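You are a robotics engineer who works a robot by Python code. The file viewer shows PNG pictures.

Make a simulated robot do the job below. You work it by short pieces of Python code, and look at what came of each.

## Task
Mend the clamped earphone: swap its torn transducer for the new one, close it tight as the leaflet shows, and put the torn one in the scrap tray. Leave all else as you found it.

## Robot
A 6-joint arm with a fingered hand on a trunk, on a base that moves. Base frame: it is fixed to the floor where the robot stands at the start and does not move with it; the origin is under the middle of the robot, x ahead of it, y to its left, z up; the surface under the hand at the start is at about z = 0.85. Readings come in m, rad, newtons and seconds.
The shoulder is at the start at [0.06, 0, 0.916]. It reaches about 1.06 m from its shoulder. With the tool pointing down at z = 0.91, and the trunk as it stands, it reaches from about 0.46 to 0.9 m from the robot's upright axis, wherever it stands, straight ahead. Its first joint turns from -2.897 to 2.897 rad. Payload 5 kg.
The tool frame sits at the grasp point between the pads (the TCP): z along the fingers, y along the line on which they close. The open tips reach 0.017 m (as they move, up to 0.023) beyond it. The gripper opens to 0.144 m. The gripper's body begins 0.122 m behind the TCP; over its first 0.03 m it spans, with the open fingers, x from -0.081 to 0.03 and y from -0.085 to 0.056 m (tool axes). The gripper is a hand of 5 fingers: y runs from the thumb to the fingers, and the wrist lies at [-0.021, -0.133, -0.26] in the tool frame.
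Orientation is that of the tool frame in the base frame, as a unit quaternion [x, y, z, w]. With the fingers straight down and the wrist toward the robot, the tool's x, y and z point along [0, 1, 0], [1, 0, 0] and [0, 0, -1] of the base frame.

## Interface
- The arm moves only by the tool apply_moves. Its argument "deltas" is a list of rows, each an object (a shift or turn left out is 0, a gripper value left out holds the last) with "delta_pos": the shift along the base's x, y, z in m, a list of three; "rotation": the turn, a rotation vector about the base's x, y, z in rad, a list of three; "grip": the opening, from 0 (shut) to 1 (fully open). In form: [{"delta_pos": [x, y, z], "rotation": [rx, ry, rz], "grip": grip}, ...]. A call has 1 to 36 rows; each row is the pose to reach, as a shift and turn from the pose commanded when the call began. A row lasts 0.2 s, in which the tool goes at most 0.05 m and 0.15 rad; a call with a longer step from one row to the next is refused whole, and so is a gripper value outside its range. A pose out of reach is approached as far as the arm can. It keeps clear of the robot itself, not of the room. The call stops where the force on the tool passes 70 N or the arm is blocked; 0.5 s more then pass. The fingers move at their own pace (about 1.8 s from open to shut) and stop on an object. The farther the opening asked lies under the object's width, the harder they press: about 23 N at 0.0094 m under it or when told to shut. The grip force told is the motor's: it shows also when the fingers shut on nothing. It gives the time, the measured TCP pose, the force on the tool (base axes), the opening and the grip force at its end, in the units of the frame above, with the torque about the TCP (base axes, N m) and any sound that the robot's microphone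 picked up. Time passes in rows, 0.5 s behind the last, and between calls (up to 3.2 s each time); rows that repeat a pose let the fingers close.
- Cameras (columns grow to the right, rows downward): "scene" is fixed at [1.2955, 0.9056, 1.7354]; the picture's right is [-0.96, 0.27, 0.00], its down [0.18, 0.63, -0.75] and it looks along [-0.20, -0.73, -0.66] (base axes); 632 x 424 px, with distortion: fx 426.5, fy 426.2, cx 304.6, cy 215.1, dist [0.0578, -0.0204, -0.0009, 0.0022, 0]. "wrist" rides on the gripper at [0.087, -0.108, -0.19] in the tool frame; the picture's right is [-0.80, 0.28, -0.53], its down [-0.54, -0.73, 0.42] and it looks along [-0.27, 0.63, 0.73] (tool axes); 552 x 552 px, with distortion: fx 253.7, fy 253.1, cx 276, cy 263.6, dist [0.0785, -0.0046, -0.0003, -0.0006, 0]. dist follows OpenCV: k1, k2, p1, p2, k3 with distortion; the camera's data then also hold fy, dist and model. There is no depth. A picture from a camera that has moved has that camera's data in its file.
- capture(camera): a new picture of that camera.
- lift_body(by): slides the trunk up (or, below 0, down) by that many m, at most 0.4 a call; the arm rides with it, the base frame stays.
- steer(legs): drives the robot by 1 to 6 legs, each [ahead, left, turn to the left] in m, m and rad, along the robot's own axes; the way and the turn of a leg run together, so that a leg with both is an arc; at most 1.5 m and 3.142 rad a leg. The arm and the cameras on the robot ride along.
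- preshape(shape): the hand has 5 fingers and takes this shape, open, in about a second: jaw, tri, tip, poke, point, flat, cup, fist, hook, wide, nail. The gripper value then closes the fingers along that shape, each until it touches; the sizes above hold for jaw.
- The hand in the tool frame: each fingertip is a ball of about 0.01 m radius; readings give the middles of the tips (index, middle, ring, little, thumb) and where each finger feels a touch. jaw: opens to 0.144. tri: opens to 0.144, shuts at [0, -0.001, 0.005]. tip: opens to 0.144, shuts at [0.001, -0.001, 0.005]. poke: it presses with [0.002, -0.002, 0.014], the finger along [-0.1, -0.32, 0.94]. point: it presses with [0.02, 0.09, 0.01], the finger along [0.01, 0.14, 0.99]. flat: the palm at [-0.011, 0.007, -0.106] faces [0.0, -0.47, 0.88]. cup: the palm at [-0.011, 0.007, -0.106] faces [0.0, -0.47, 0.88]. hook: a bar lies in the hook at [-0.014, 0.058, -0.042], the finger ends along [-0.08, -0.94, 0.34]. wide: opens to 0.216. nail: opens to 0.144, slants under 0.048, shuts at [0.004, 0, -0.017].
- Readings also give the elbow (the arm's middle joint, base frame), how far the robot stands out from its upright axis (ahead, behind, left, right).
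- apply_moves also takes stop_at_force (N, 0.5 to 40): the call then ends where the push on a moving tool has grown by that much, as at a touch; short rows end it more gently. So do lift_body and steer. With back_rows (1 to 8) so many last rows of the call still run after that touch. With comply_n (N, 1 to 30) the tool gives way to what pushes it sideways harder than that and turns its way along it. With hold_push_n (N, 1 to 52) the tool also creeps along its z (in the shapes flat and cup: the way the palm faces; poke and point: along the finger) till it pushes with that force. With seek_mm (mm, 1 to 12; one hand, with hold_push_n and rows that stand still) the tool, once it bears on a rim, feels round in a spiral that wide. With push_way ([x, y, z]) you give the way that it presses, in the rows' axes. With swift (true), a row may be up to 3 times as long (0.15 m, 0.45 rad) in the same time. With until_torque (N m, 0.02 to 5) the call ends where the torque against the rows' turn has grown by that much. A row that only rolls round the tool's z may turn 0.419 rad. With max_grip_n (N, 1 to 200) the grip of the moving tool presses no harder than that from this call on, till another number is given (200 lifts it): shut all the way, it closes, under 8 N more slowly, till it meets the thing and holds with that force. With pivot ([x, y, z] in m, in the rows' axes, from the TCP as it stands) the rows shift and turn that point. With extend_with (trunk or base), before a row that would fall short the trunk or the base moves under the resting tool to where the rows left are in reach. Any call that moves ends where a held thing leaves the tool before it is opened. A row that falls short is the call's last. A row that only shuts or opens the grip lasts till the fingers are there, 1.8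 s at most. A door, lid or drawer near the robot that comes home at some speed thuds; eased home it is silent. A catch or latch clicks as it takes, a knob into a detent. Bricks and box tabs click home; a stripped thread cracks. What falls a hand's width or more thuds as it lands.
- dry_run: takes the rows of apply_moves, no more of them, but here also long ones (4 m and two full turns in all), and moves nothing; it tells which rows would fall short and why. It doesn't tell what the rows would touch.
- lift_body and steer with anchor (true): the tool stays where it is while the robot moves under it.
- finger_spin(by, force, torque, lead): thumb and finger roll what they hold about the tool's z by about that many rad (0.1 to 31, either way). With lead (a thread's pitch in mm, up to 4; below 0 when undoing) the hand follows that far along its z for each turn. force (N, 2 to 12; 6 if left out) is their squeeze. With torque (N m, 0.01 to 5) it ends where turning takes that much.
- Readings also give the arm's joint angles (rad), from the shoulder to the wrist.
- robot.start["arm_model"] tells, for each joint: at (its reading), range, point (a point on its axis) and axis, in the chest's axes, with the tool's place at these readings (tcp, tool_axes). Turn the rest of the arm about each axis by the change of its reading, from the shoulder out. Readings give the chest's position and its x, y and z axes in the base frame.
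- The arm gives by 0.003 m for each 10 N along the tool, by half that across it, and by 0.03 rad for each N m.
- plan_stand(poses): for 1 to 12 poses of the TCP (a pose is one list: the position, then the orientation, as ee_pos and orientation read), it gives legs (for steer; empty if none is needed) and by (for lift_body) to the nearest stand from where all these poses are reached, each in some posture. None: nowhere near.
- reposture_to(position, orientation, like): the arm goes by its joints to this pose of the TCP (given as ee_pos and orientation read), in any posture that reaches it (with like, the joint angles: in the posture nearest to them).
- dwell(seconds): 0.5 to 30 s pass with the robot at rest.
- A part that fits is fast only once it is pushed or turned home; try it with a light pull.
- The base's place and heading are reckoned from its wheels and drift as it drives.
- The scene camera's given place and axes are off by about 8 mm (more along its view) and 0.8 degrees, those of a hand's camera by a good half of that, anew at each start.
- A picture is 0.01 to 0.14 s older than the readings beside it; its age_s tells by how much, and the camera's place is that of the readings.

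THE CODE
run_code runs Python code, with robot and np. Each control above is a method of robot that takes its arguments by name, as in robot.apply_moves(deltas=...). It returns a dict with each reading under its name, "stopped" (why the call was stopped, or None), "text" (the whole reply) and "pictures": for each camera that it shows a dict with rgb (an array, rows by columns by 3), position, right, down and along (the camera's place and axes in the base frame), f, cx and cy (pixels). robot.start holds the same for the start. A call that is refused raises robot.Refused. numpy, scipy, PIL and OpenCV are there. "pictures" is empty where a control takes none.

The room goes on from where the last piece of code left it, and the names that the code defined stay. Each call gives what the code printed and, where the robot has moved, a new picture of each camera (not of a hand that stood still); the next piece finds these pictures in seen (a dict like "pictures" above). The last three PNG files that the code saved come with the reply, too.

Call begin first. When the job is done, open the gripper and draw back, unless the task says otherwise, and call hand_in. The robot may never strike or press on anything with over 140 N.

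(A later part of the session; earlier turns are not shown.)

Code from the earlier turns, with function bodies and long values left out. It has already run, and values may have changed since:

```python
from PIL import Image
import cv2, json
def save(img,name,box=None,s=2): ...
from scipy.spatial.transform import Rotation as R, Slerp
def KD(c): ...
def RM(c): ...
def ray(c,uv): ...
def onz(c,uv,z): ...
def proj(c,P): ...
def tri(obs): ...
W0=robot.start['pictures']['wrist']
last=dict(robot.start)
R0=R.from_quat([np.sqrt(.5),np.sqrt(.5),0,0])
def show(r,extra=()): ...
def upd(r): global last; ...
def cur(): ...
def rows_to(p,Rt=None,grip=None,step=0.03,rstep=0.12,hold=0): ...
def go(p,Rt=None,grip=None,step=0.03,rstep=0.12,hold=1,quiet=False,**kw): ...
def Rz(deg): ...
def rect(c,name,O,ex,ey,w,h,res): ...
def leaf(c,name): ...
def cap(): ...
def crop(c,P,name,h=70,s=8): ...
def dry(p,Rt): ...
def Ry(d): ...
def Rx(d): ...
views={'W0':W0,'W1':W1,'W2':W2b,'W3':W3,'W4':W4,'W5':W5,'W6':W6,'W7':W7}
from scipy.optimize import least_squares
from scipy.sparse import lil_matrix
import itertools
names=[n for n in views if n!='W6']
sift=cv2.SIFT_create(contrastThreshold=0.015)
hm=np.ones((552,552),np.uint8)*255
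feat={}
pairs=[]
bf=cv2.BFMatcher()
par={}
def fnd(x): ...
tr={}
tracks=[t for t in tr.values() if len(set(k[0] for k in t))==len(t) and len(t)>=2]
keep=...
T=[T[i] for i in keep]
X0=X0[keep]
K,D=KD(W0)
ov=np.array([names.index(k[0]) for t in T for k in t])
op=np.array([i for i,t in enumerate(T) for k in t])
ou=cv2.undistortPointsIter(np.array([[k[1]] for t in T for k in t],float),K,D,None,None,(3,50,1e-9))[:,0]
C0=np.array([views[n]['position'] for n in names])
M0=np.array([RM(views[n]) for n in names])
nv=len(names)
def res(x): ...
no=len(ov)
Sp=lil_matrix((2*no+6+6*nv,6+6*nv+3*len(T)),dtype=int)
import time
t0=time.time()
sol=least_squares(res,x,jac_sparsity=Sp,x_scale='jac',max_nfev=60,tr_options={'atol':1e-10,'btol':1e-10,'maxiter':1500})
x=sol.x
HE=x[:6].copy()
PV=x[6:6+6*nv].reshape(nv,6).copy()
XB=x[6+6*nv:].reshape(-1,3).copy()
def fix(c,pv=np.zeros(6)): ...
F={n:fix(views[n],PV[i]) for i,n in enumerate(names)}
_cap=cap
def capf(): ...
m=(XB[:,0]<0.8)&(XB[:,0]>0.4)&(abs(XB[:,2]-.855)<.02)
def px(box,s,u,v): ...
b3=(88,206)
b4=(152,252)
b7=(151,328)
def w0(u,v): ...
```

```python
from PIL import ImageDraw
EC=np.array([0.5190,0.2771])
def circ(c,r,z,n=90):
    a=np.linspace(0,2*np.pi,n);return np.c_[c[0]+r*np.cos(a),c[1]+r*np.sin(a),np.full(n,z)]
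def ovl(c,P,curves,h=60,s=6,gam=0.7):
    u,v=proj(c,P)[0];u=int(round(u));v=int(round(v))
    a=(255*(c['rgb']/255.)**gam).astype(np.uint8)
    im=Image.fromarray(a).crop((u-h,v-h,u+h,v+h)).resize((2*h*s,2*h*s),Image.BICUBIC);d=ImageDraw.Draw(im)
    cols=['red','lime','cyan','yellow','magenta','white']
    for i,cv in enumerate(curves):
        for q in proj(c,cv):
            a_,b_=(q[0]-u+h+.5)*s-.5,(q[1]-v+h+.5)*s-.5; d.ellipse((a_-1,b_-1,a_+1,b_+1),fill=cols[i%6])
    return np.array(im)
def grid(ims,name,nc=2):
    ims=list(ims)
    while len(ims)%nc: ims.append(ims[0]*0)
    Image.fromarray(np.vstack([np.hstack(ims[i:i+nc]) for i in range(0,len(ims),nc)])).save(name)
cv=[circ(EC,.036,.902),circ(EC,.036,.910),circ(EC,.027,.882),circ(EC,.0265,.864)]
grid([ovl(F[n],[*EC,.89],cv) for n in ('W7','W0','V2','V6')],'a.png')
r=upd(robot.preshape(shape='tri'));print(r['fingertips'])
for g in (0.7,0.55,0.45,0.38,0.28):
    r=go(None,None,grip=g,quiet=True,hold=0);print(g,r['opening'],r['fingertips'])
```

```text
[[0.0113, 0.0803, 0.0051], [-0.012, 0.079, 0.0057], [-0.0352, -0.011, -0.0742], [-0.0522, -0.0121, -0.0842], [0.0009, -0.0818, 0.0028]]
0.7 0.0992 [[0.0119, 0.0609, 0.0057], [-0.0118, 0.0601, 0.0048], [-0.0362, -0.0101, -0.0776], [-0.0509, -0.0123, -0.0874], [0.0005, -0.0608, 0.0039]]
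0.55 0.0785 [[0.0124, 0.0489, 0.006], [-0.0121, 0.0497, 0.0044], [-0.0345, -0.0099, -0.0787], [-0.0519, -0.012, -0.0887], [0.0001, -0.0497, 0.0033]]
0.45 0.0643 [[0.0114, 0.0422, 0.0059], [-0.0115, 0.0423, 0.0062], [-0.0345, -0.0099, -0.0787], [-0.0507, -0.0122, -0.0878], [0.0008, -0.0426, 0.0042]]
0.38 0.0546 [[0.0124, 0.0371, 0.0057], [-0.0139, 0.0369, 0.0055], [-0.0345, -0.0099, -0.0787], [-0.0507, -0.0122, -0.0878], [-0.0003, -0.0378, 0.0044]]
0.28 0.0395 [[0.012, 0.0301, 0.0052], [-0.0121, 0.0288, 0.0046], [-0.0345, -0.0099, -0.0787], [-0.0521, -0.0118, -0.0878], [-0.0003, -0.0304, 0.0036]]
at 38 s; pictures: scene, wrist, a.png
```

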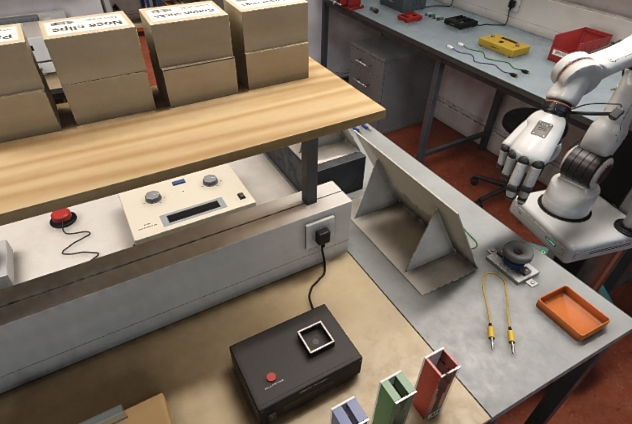

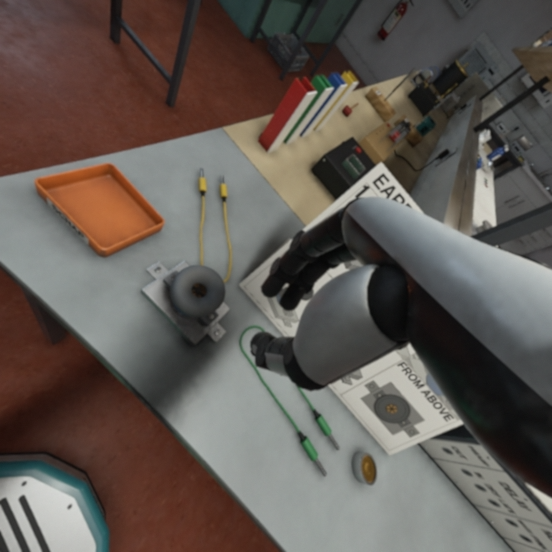

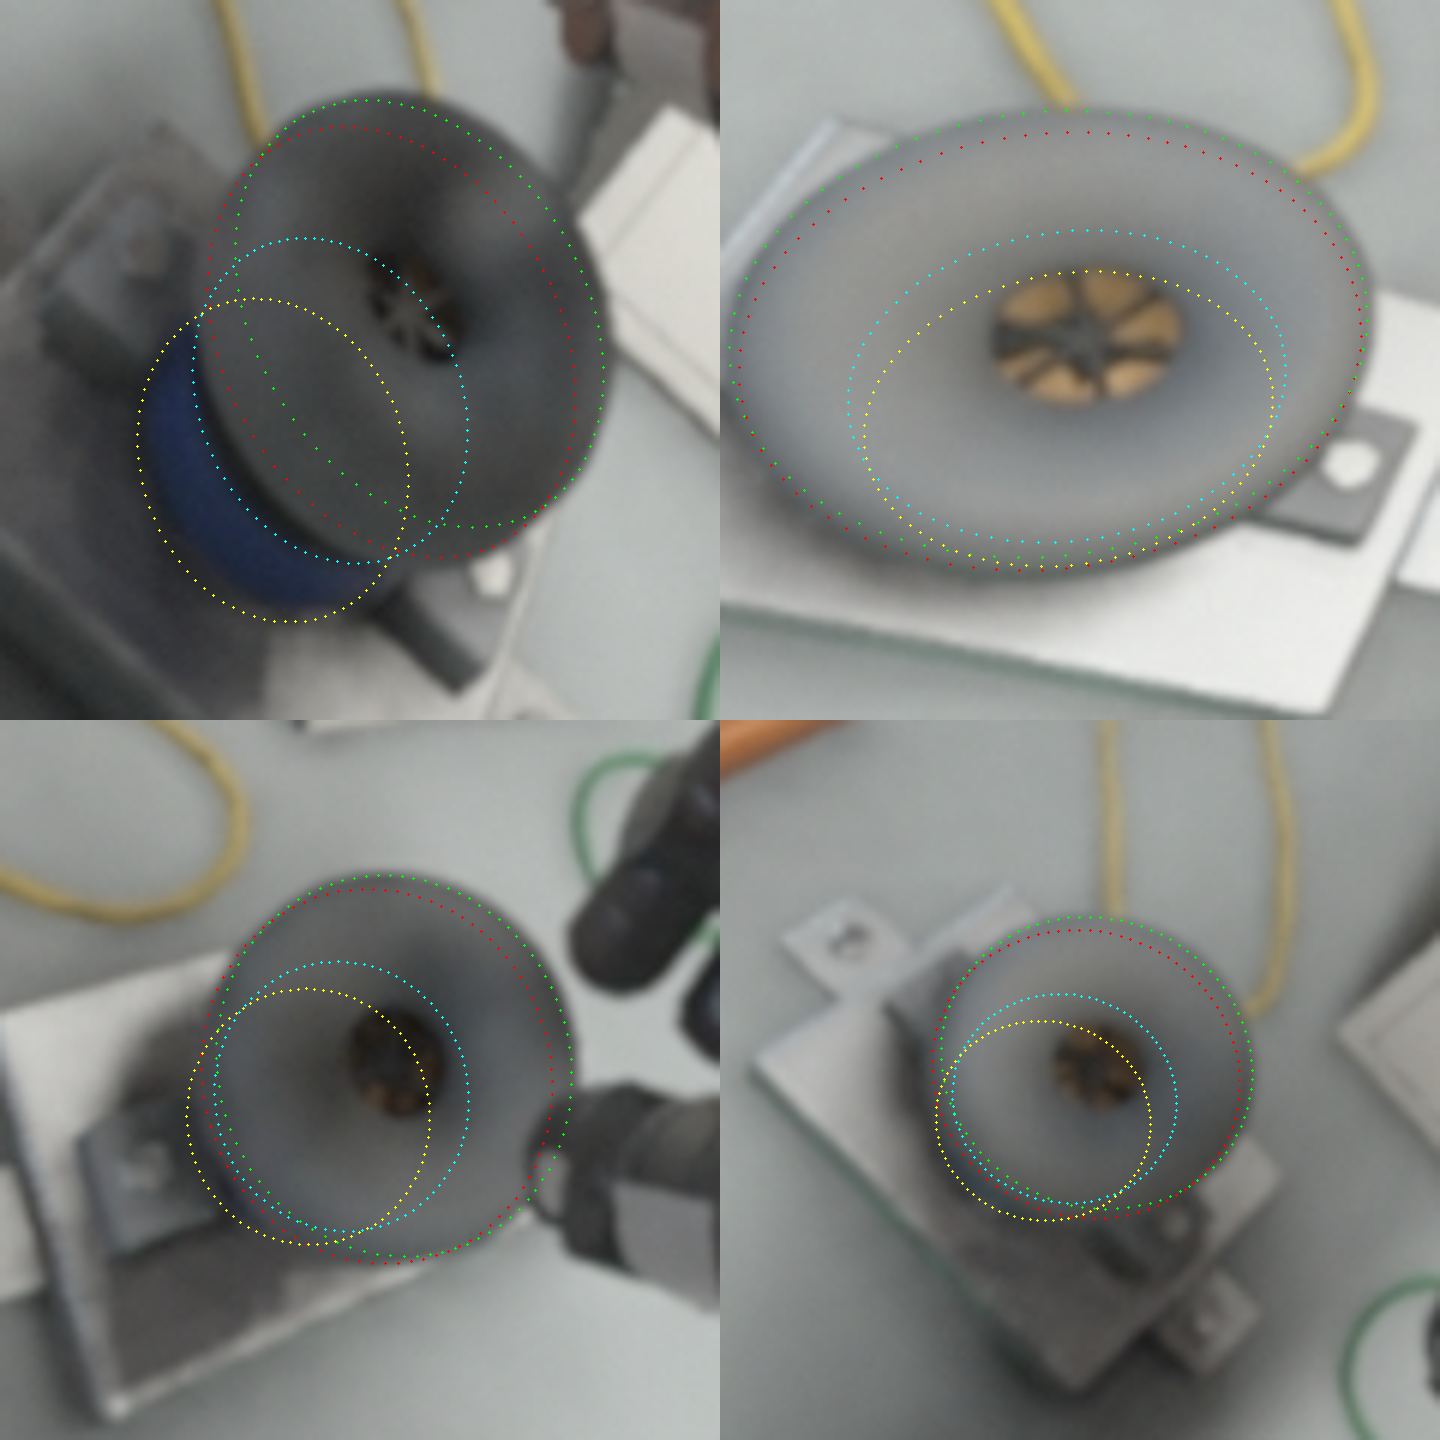

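```python
def top(c,z,x0,x1,y0,y1,res,name=None,gridm=None):
    im=rect(c,None,np.array([x1,y1,z]),np.array([0,-1.,0]),np.array([-1.,0,0]),y1-y0,x1-x0,res)
    im=Image.fromarray(im)
    if gridm:
        d=ImageDraw.Draw(im)
        for xx in np.arange(np.ceil(x0/gridm)*gridm,x1,gridm):
            d.line((0,(x1-xx)/res,im.width,(x1-xx)/res),fill=(255,0,0));d.text((2,(x1-xx)/res),'%.3f'%xx,fill=(255,255,0))
        for yy in np.arange(np.ceil(y0/gridm)*gridm,y1,gridm):
            d.line(((y1-yy)/res,0,(y1-yy)/res,im.height),fill=(255,0,0));d.text(((y1-yy)/res,2),'%.3f'%yy,fill=(255,255,0))
    if name: im.save(name)
    return np.array(im)
grid([top(F['V1'],.85,.3,.85,-.35,.65,.0007,gridm=.05),top(F['W1'],.85,.3,.85,-.35,.65,.0007,gridm=.05)],'a.png',1)
```

```text
at 38 s; pictures: a.png
```

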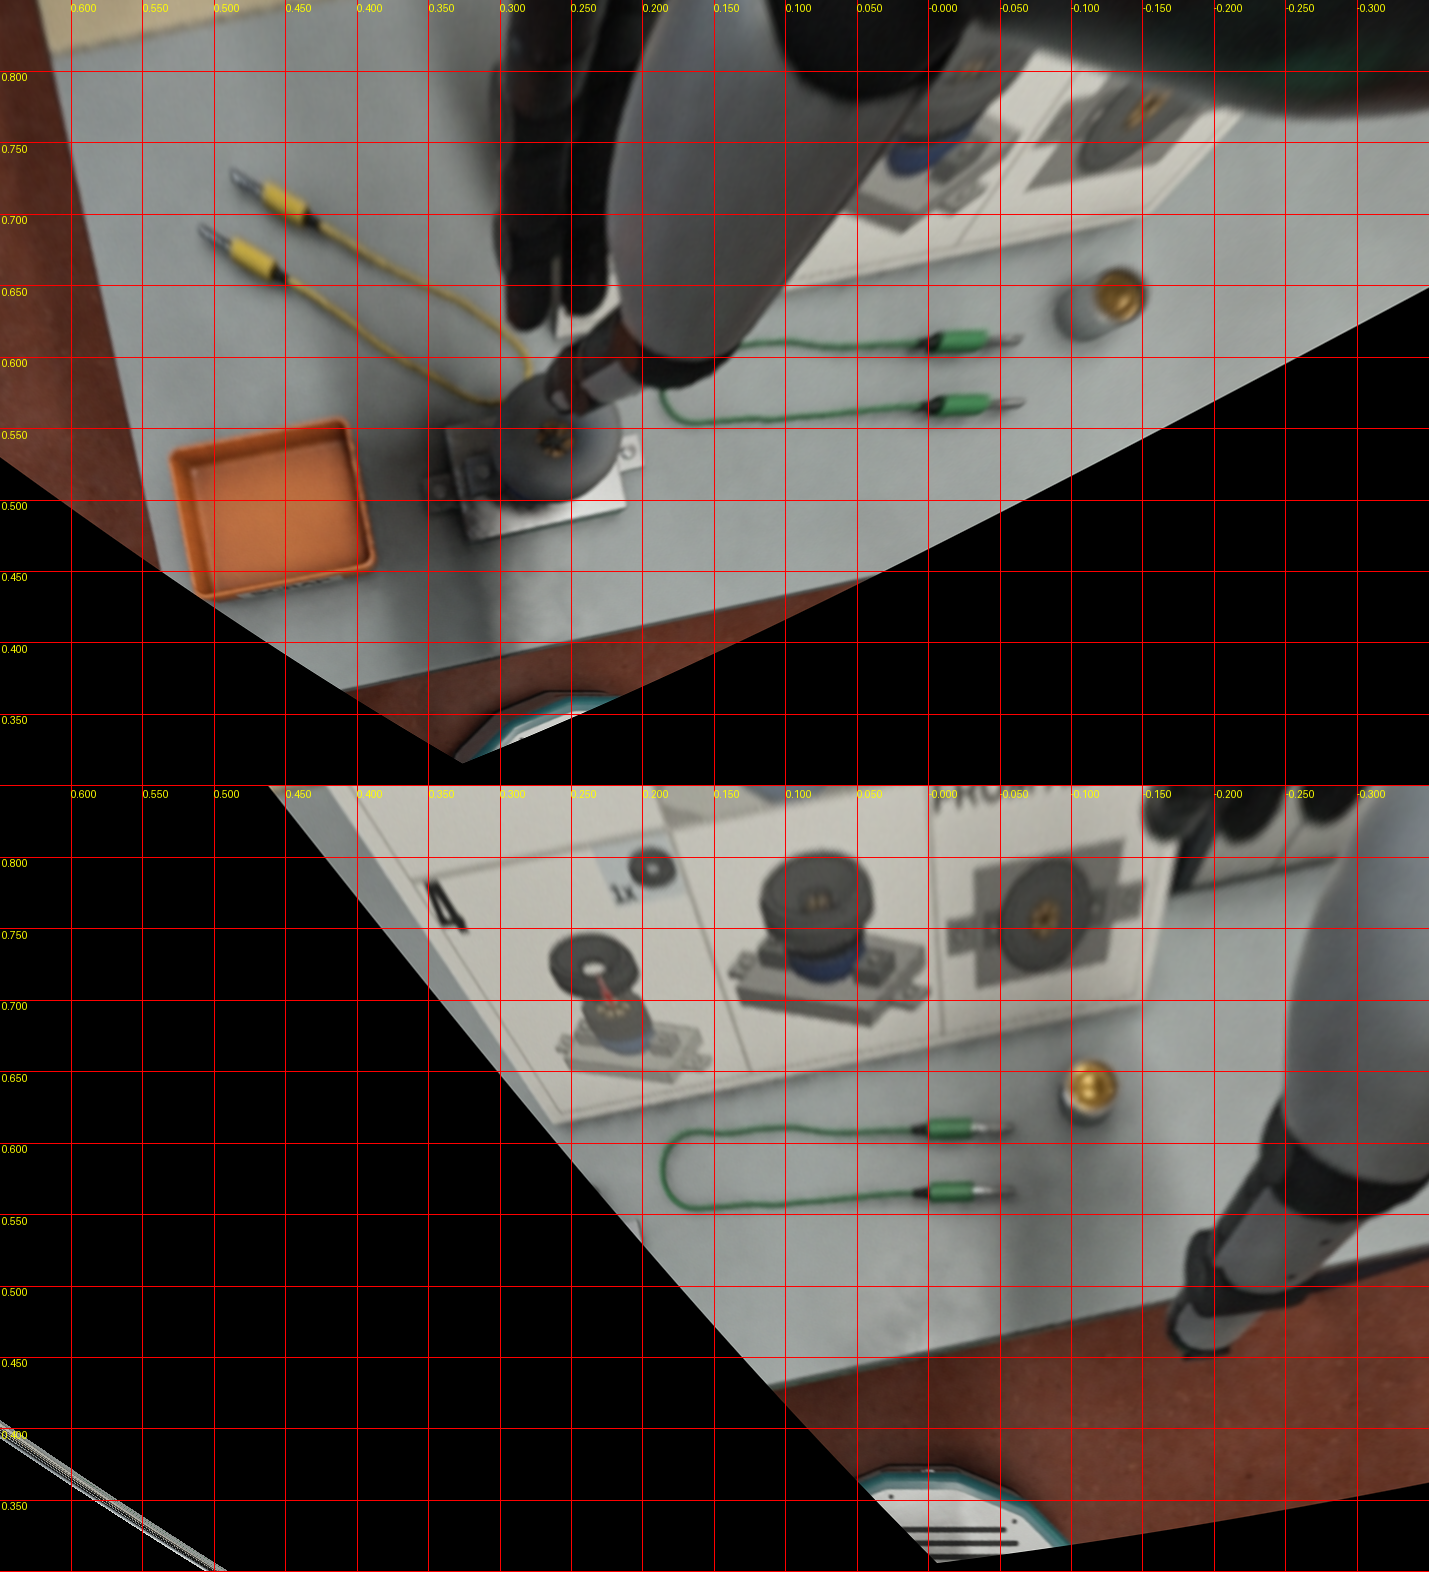

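```python
def fine(p,Rt,n=3,tol=0.0005,rtol=0.004,**kw):
    for i in range(n):
        p0,Rc=cur()
        if np.linalg.norm(p0-p)<tol and (Rt*Rc.inv()).magnitude()<rtol: break
        go(p,Rt,hold=2,quiet=True,**kw)
    p0,Rc=cur();print('err',(p0-p)*1000,(Rc*Rt.inv()).as_rotvec()*1000,last['wrist_force'])
def tips():
    p,Rc=cur();return p+Rc.apply(np.array(last['fingertips']))
Y=12.6; RY=Rz(Y)*R0
go([*EC,0.97],RY,grip=0.72,hold=2)
fine(np.array([*EC,0.95]),RY)
r=go([*EC,0.911],RY,step=0.008,stop_at_force=4)
fine(np.array([*EC,0.911]),RY)
print(tips())
c=capf();grid([ovl(c,[*EC,.9],[circ(EC,.0365,.906),tips()],h=100,s=5)],'a.png',1)
```

```text
{'stopped': None, 't': 39.3, 'ee_pos': [0.5218, 0.2776, 0.9706], 'orientation': [0.623, 0.782, -0.002, 0.001], 'wrist_force': [-1.1, -1.0, 0.6], 'torque': [-0.01, 0.01, 0.03], 'opening': 0.1054, 'grasp_force': 0.1}
err [-2.2  0.4 -1. ] [-6.2455  5.0036  2.6527] [-0.4, 0.2, -0.6]
{'stopped': None, 't': 43.4, 'ee_pos': [0.5195, 0.277, 0.9119], 'orientation': [0.627, 0.779, -0.001, -0.002], 'wrist_force': [0.3, -0.3, 0.2], 'torque': [0.0, -0.01, 0.02], 'opening': 0.1055, 'grasp_force': 0.0}
err [0.5 0.8 0.3] [-2.1823  6.8754  2.6527] [0.5, 0.8, 0.6]
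[[0.577  0.3036 0.9056]
 [0.5824 0.2794 0.9049]
 [0.518  0.2422 0.9901]
 [0.5201 0.2247 0.9992]
 [0.4578 0.2644 0.9067]]
at 46 s; pictures: scene, wrist, a.png
```

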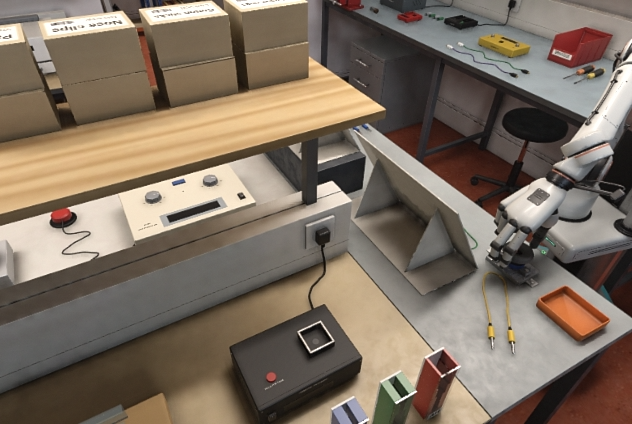

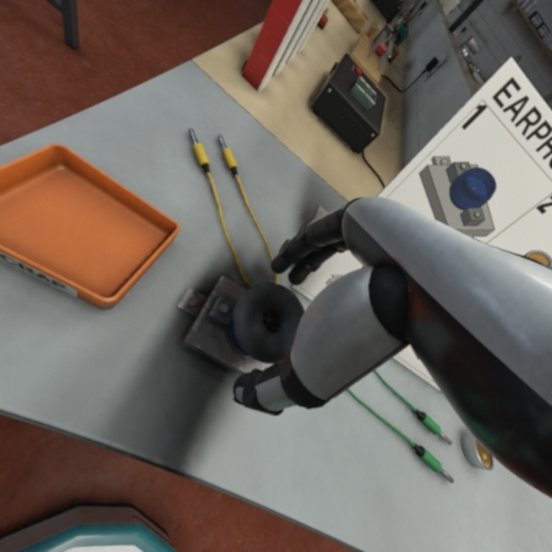

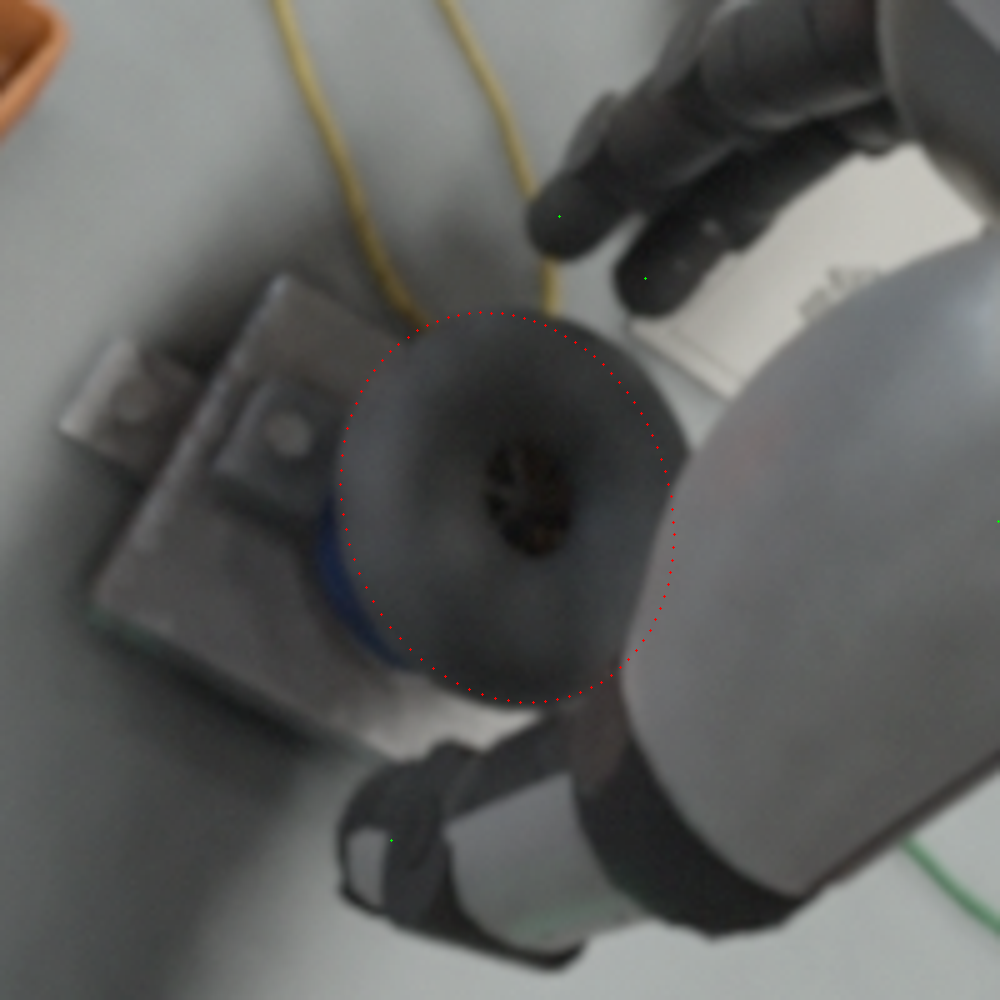

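```python
def grip(g,n=1,**kw):
    r=upd(robot.apply_moves(deltas=[{'grip':g}]*n,**kw));show(r);return r
r=grip(0.0,3,max_grip_n=15)
print(r['text']);print(tips())
c=capf();Ccush_on=c;grid([ovl(c,[*EC,.9],[circ(EC,.0365,.906),tips()],h=100,s=5)],'a.png',1)
```

```text
{'stopped': None, 't': 48.1, 'ee_pos': [0.5197, 0.2778, 0.9108], 'orientation': [0.624, 0.781, -0.003, -0.002], 'wrist_force': [1.1, 0.7, -0.1], 'torque': [0.0, 0.02, -0.03], 'opening': 0.0642, 'grasp_force': 14.7}
t: 48.1
ee_pos: [0.5197, 0.2778, 0.9108]
orientation: [0.624, 0.781, -0.003, -0.002]
wrist_force: [1.1, 0.7, -0.1]
mean force: [0.09, 0.2, 0.01]
torque: [0.0, 0.02, -0.03]
opening: 0.0642
grasp_force: 14.7
shape: tri
fingertips: [[0.013, 0.0382, 0.0057], [-0.0122, 0.0382, 0.0046], [-0.0358, -0.0102, -0.0819], [-0.0508, -0.0114, -0.0907], [0.0005, -0.0479, 0.004]]
touch: [[0.0096, 0.0316, 0.0062], [-0.011, 0.0307, 0.0046], -, -, [-0.0009, -0.04, 0.0033]]
joint angles: [-0.595, -0.096, 0.0, 2.005, -0.564, 0.766, 0.398]
elbow: [0.0639, 0.0033, 1.2749]
joints allow a turn about the tool's z of: [2.269, -2.269]
trunk travel left (down, up): [-0.325, 0.265]
robot x, y, heading: [-0.0005, -0.001, 0.001]
stands out: [0.613, 0.319, 0.354, 0.319]
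chest position: [0.0005, 0.0015, 0.9162]
chest axes: [[1.0, 0.0, -0.0006], [0.0, 1.0, -0.001], [0.0006, 0.001, 1.0]]
[[0.554  0.2989 0.9048]
 [0.5596 0.2743 0.9059]
 [0.5182 0.2408 0.9928]
 [0.5204 0.2259 1.0016]
 [0.4728 0.2677 0.9071]]
at 48 s; pictures: scene, wrist, a.png
```

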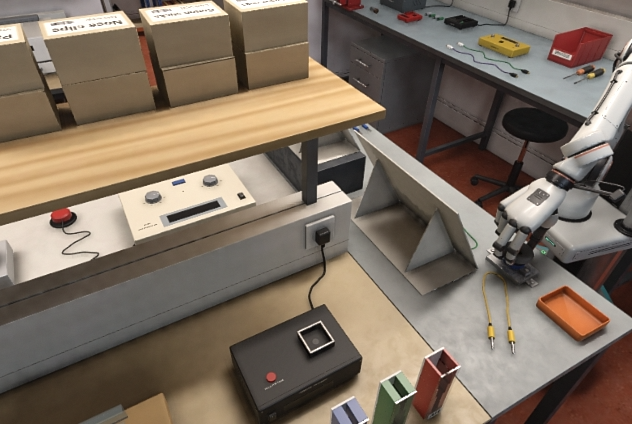

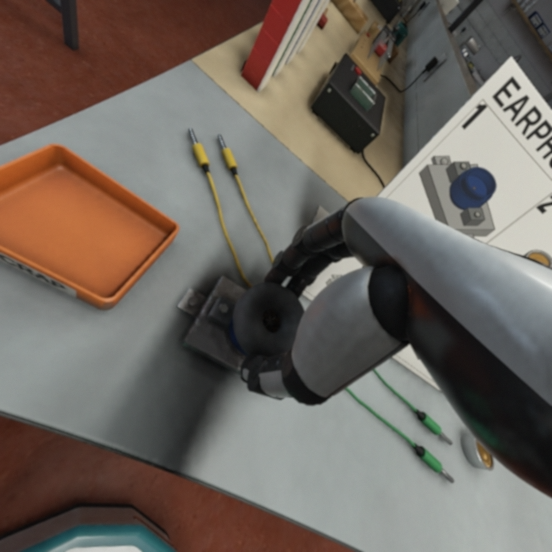

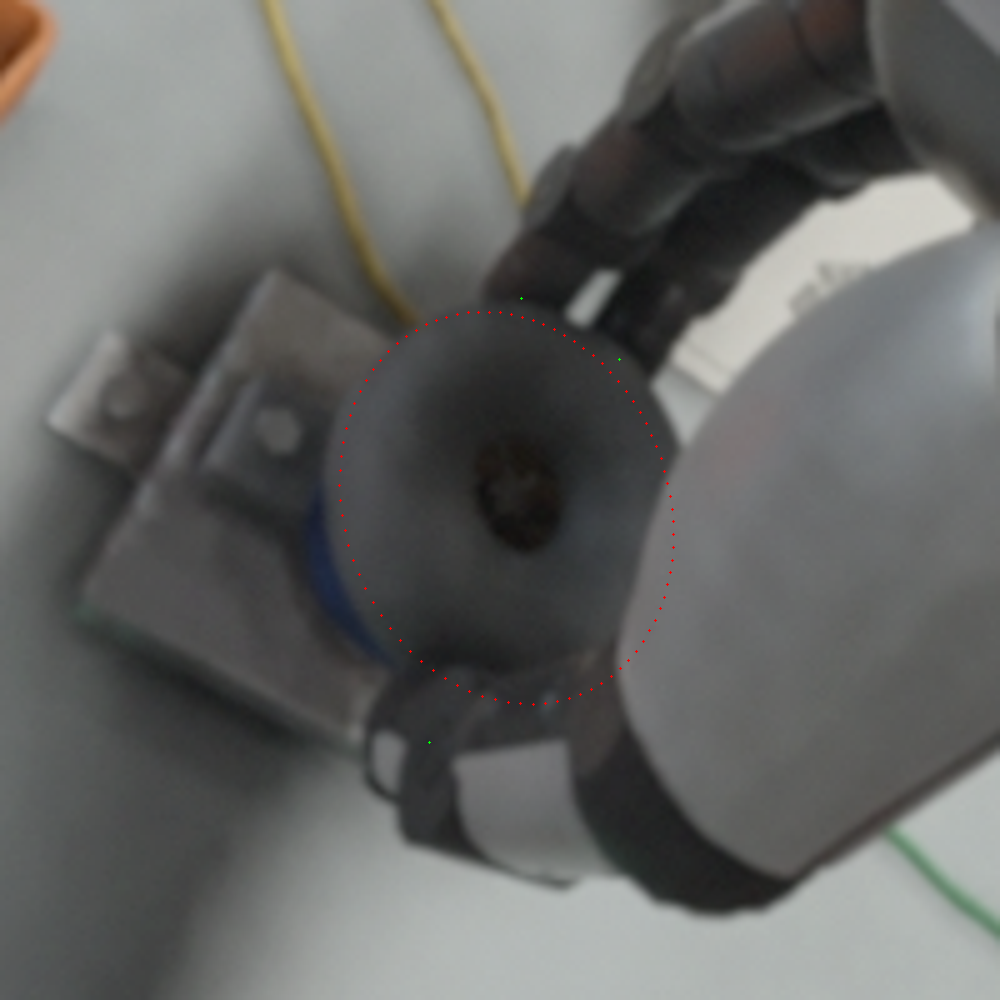

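```python
def rel(dp=(0,0,0),rv=(0,0,0),n=1,hold=0,g=None,quiet=False,**kw):
    rows=[{'delta_pos':(np.array(dp,float)*i/n).tolist(),'rotation':(np.array(rv,float)*i/n).tolist()} for i in range(1,n+1)]
    if g is not None:
        for q in rows:q['grip']=g
    r=upd(robot.apply_moves(deltas=rows+[rows[-1]]*hold,**kw))
    if not quiet or r['stopped']:
        show(r)
    for l in r['text'].split('\n'):
        if any(w in l for w in ('sound','heard','click','thud','crack')): print('   >>',l)
    return r
for i in range(4):
    r=rel((0,0,0.003),n=3,stop_at_force=18);print(r.get('touch'))
    if r['stopped']:break
print(r['text'])
```

```text
{'stopped': None, 't': 49.1, 'ee_pos': [0.5207, 0.2772, 0.911], 'orientation': [0.624, 0.781, -0.003, -0.002], 'wrist_force': [-0.4, -0.5, -5.3], 'torque': [-0.03, -0.01, 0.02], 'opening': 0.0622, 'grasp_force': 14.7}
[[0.0097, 0.0316, 0.0052], [-0.0115, 0.0307, 0.0056], None, None, [-0.001, -0.0403, 0.0041]]
{'stopped': None, 't': 50.1, 'ee_pos': [0.5215, 0.2778, 0.9173], 'orientation': [0.624, 0.781, -0.003, -0.001], 'wrist_force': [0.3, 0.6, -0.4], 'torque': [-0.04, 0.01, 0.02], 'opening': 0.0617, 'grasp_force': 15.1}
   >> heard: pop
[[0.0099, 0.0307, 0.0066], [-0.0111, 0.0312, 0.006], None, None, [-0.0015, -0.0396, 0.0039]]
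{'stopped': None, 't': 51.0, 'ee_pos': [0.5208, 0.2769, 0.9198], 'orientation': [0.624, 0.781, -0.003, -0.001], 'wrist_force': [-0.3, 0.3, -1.2], 'torque': [0.01, -0.02, 0.04], 'opening': 0.0617, 'grasp_force': 14.6}
[[0.0097, 0.0312, 0.0061], [-0.0113, 0.0311, 0.0052], None, None, [-0.0008, -0.0401, 0.0041]]
{'stopped': None, 't': 51.9, 'ee_pos': [0.5205, 0.2766, 0.9235], 'orientation': [0.625, 0.781, -0.003, -0.002], 'wrist_force': [0.1, -0.4, -0.2], 'torque': [-0.04, 0.0, -0.01], 'opening': 0.0617, 'grasp_force': 14.9}
[[0.0106, 0.0314, 0.0064], [-0.0112, 0.0307, 0.0054], None, None, [-0.0001, -0.0395, 0.0043]]
t: 51.9
ee_pos: [0.5205, 0.2766, 0.9235]
orientation: [0.625, 0.781, -0.003, -0.002]
wrist_force: [0.1, -0.4, -0.2]
torque: [-0.04, 0.0, -0.01]
opening: 0.0617
grasp_force: 14.9
shape: tri
fingertips: [[0.0133, 0.0373, 0.0058], [-0.0123, 0.0374, 0.0058], [-0.0347, -0.0056, -0.0933], [-0.052, -0.0069, -0.1008], [0.0005, -0.0479, 0.004]]
touch: [[0.0106, 0.0314, 0.0064], [-0.0112, 0.0307, 0.0054], -, -, [-0.0001, -0.0395, 0.0043]]
joint angles: [-0.593, -0.103, 0.0, 1.983, -0.557, 0.798, 0.368]
elbow: [0.0598, -0.0003, 1.2703]
joints allow a turn about the tool's z of: [2.269, -2.269]
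trunk travel left (down, up): [-0.325, 0.265]
robot x, y, heading: [-0.0005, -0.001, 0.001]
stands out: [0.613, 0.319, 0.353, 0.319]
chest position: [0.0004, 0.0015, 0.9163]
chest axes: [[1.0, 0.0, -0.0005], [0.0, 1.0, -0.001], [0.0005, 0.001, 1.0]]
at 52 s; pictures: scene, wrist
```

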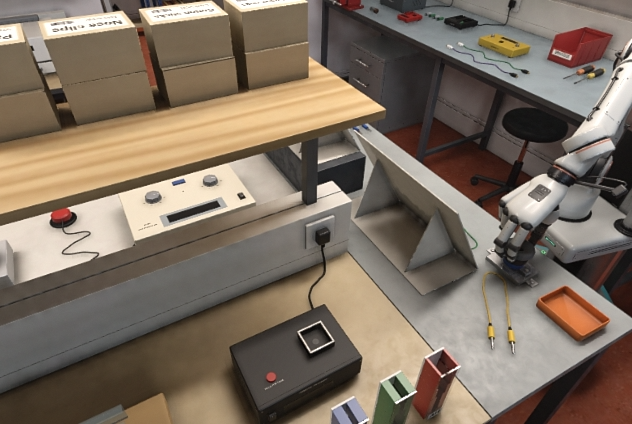

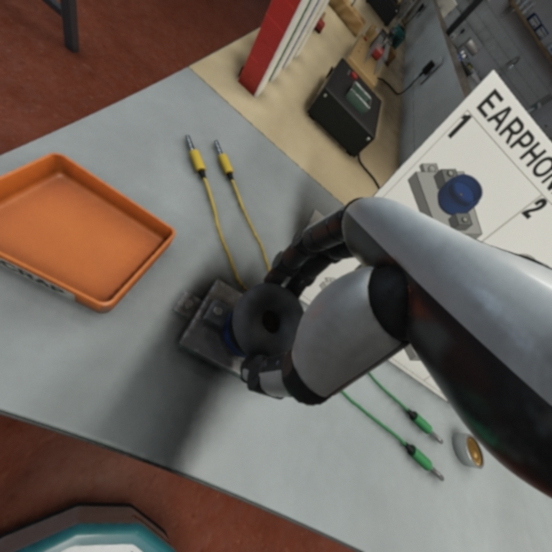

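```python
rel((0,0,0.05),n=5)
go([0.54,0.0,0.98],RY,step=0.025,quiet=True,hold=0)
go([0.605,-0.25,0.93],Rz(0)*R0,step=0.025,hold=2)
c=capf();top(c,.85,.4,.85,-.55,.0,.0005,'a.png',gridm=.05);print(last['touch'])
```

```text
{'stopped': None, 't': 53.3, 'ee_pos': [0.5195, 0.2773, 0.974], 'orientation': [0.624, 0.782, -0.003, -0.001], 'wrist_force': [-0.6, 0.0, -0.4], 'torque': [-0.03, -0.03, 0.0], 'opening': 0.0617, 'grasp_force': 14.6}
{'stopped': None, 't': 59.7, 'ee_pos': [0.607, -0.2501, 0.9306], 'orientation': [0.707, 0.707, -0.001, 0.005], 'wrist_force': [0.8, 0.3, -0.6], 'torque': [0.01, 0.02, 0.01], 'opening': 0.0612, 'grasp_force': 14.8}
[[0.0091, 0.0313, 0.006], [-0.0103, 0.0305, 0.0062], None, None, [-0.0019, -0.0407, 0.0036]]
at 60 s; pictures: scene, wrist, a.png
```

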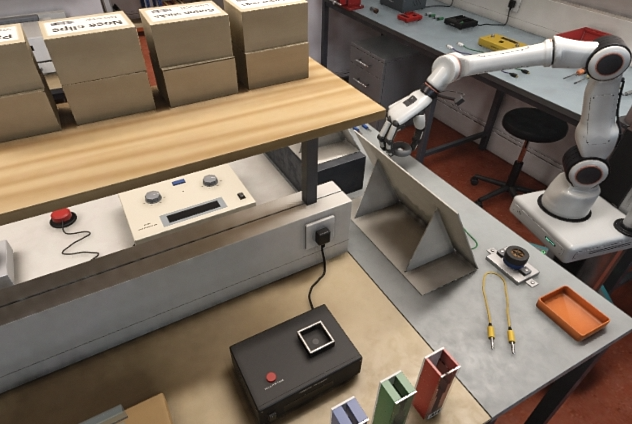

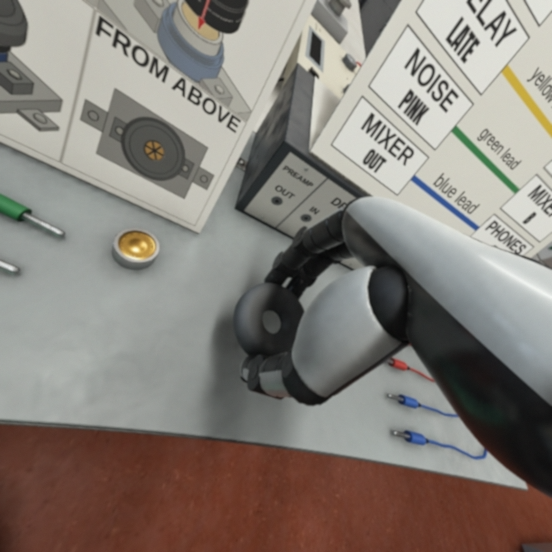

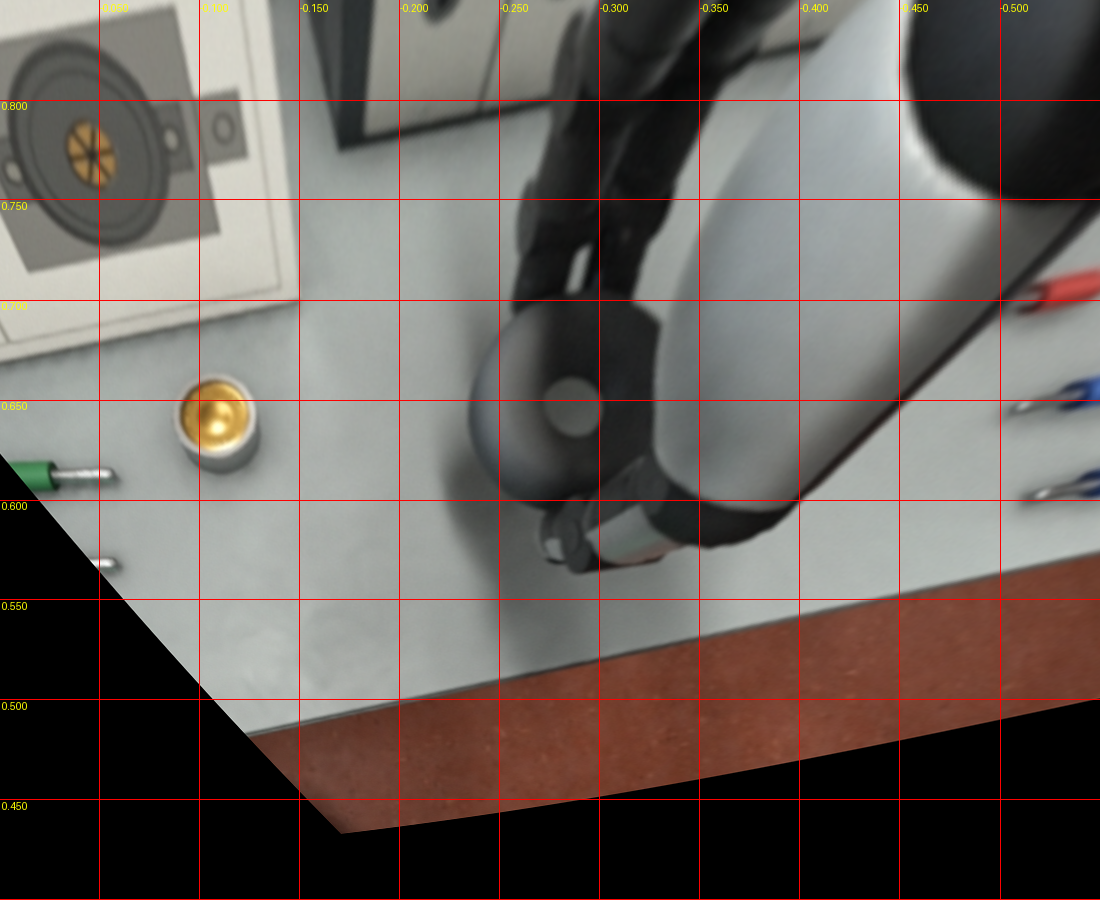

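```python
Ccush_hand=c
go([0.605,-0.25,0.882],R0,step=0.015,hold=2)
r=rel((0,0,-0.024),n=16,stop_at_force=2.5);print(r['text'])
```

```text
{'stopped': None, 't': 61.1, 'ee_pos': [0.6043, -0.2487, 0.8817], 'orientation': [0.708, 0.706, 0.0, -0.002], 'wrist_force': [0.0, 0.3, -0.7], 'torque': [0.04, -0.03, -0.03], 'opening': 0.0603, 'grasp_force': 15.2}
{'stopped': "stopped in row 12: the force on the tool changed by as much as was asked; the commanded pose now lies on the row's line, as far along as the tool got", 't': 64.0, 'ee_pos': [0.6025, -0.2492, 0.8675], 'orientation': [0.708, 0.706, 0.001, -0.002], 'wrist_force': [-0.4, -0.2, 0.5], 'torque': [0.04, 0.0, 0.01], 'opening': 0.0607, 'grasp_force': 15.3}
t: 64.0
ee_pos: [0.6025, -0.2492, 0.8675]
orientation: [0.708, 0.706, 0.001, -0.002]
wrist_force: [-0.4, -0.2, 0.5]
torque: [0.04, 0.0, 0.01]
opening: 0.0607
grasp_force: 15.3
shape: tri
fingertips: [[0.0116, 0.0379, 0.0062], [-0.0123, 0.0374, 0.0058], [-0.0347, -0.0056, -0.0933], [-0.052, -0.0069, -0.1008], [-0.0002, -0.0484, 0.0045]]
touch: [[0.0102, 0.0311, 0.0073], [-0.0107, 0.0307, 0.0053], -, -, [-0.0003, -0.0405, 0.0035]]
joint angles: [0.586, 0.173, 0.0, 1.81, 0.356, 0.791, -1.147]
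elbow: [0.1435, -0.0548, 1.2562]
joints allow a turn about the tool's z of: [0.349, -1.571]
trunk travel left (down, up): [-0.325, 0.265]
robot x, y, heading: [-0.0005, -0.001, 0.001]
stands out: [0.692, 0.319, 0.319, 0.339]
chest position: [0.0015, 0.0007, 0.9148]
chest axes: [[1.0, 0.0, -0.0008], [0.0, 1.0, 0.0003], [0.0008, -0.0003, 1.0]]
stopped in row 12: the force on the tool changed by as much as was asked; the commanded pose now lies on the row's line, as far along as the tool got
at 64 s; pictures: scene, wrist
```

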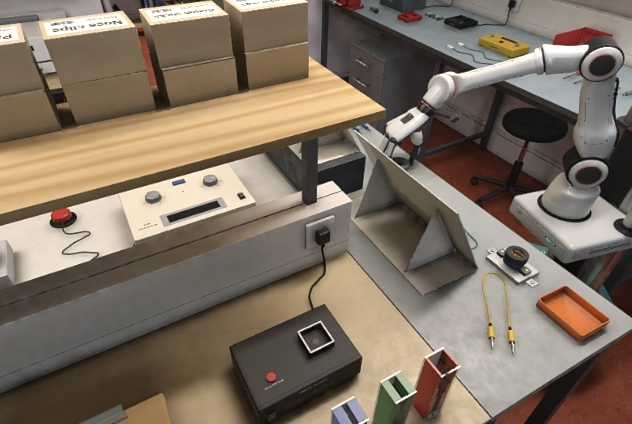

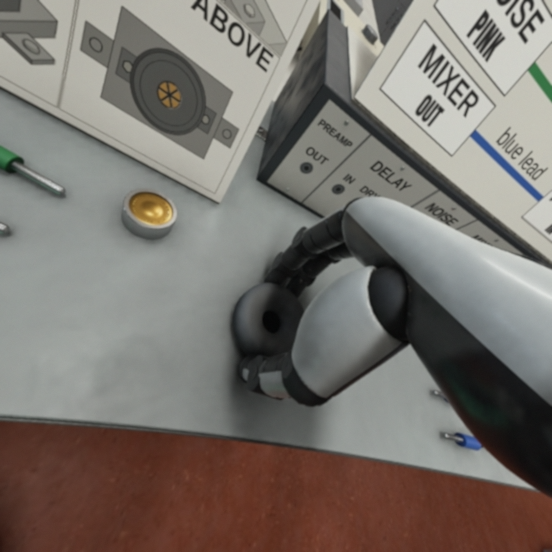

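```python
P_cush=cur()
grip(0.52,1);grip(0.68,1)
Cpark=capf()
rel((0,0,0.07),n=5,hold=2)
A1=capf()
go([0.58,-0.17,0.95],R0,hold=3);A2=capf()
go([0.55,-0.08,0.96],Rz(12)*R0,hold=3);A3=capf()
```

```text
{'stopped': None, 't': 65.5, 'ee_pos': [0.6025, -0.2492, 0.8675], 'orientation': [0.708, 0.706, 0.001, -0.002], 'wrist_force': [-0.8, -0.1, 0.5], 'torque': [0.02, -0.02, 0.0], 'opening': 0.0761, 'grasp_force': 0.0}
{'stopped': None, 't': 66.5, 'ee_pos': [0.6025, -0.2492, 0.8675], 'orientation': [0.708, 0.706, 0.0, -0.002], 'wrist_force': [-0.1, -0.6, -0.2], 'torque': [0.0, 0.0, 0.01], 'opening': 0.0983, 'grasp_force': 0.0}
{'stopped': None, 't': 68.1, 'ee_pos': [0.6037, -0.2506, 0.9383], 'orientation': [0.708, 0.706, 0.0, -0.002], 'wrist_force': [-0.3, -0.2, 0.2], 'torque': [0.0, 0.0, 0.01], 'opening': 0.0981, 'grasp_force': 0.0}
{'stopped': None, 't': 69.5, 'ee_pos': [0.5798, -0.1691, 0.95], 'orientation': [0.708, 0.706, 0.0, -0.001], 'wrist_force': [0.2, -0.2, -0.1], 'torque': [-0.01, 0.01, -0.01], 'opening': 0.0981, 'grasp_force': 0.1}
{'stopped': None, 't': 71.2, 'ee_pos': [0.5485, -0.0802, 0.9594], 'orientation': [0.629, 0.777, 0.0, -0.002], 'wrist_force': [-0.3, 0.2, 0.0], 'torque': [0.04, 0.02, 0.03], 'opening': 0.0981, 'grasp_force': 0.1}
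at 71 s; pictures: scene, wrist
```

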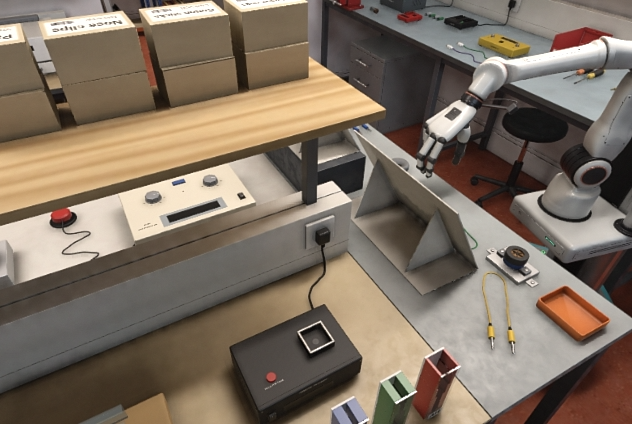

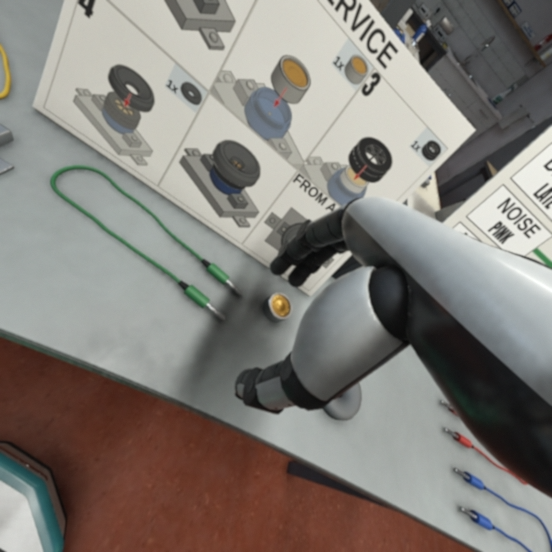

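```python
go([0.50,0.12,0.98],Rz(12)*R0,hold=3);B1=capf()
go([0.48,0.21,0.96],Rz(10)*R0,hold=3);B2=capf()
go([0.52,0.28,0.97],Rz(10)*Ry(-22)*R0,hold=3);B3=capf()
go([*EC,0.96],RY,hold=3);B4=capf()
cv=[circ(EC,.027,.904,40),circ(EC,.027,.884,40)]
grid([ovl(c,[*EC,.89],cv,h=60) for c in (B1,B2,B3,B4)],'a.png')
```

```text
{'stopped': None, 't': 73.9, 'ee_pos': [0.5042, 0.1197, 0.9794], 'orientation': [0.625, 0.78, 0.001, 0.003], 'wrist_force': [0.6, 0.0, 0.8], 'torque': [0.0, -0.03, -0.01], 'opening': 0.0981, 'grasp_force': 0.1}
{'stopped': None, 't': 75.5, 'ee_pos': [0.4786, 0.2115, 0.9592], 'orientation': [0.643, 0.766, 0.001, 0.001], 'wrist_force': [-0.4, -0.2, 0.2], 'torque': [0.02, 0.02, 0.04], 'opening': 0.0981, 'grasp_force': 0.1}
{'stopped': None, 't': 77.0, 'ee_pos': [0.52, 0.2804, 0.9709], 'orientation': [0.631, 0.752, 0.145, 0.121], 'wrist_force': [-0.6, 0.4, 0.3], 'torque': [-0.01, 0.02, -0.01], 'opening': 0.0981, 'grasp_force': 0.1}
{'stopped': None, 't': 78.5, 'ee_pos': [0.5177, 0.2768, 0.9601], 'orientation': [0.626, 0.78, -0.002, 0.001], 'wrist_force': [0.0, 0.3, 0.3], 'torque': [0.01, -0.01, 0.0], 'opening': 0.0981, 'grasp_force': 0.0}
at 79 s; pictures: scene, wrist, a.png
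```

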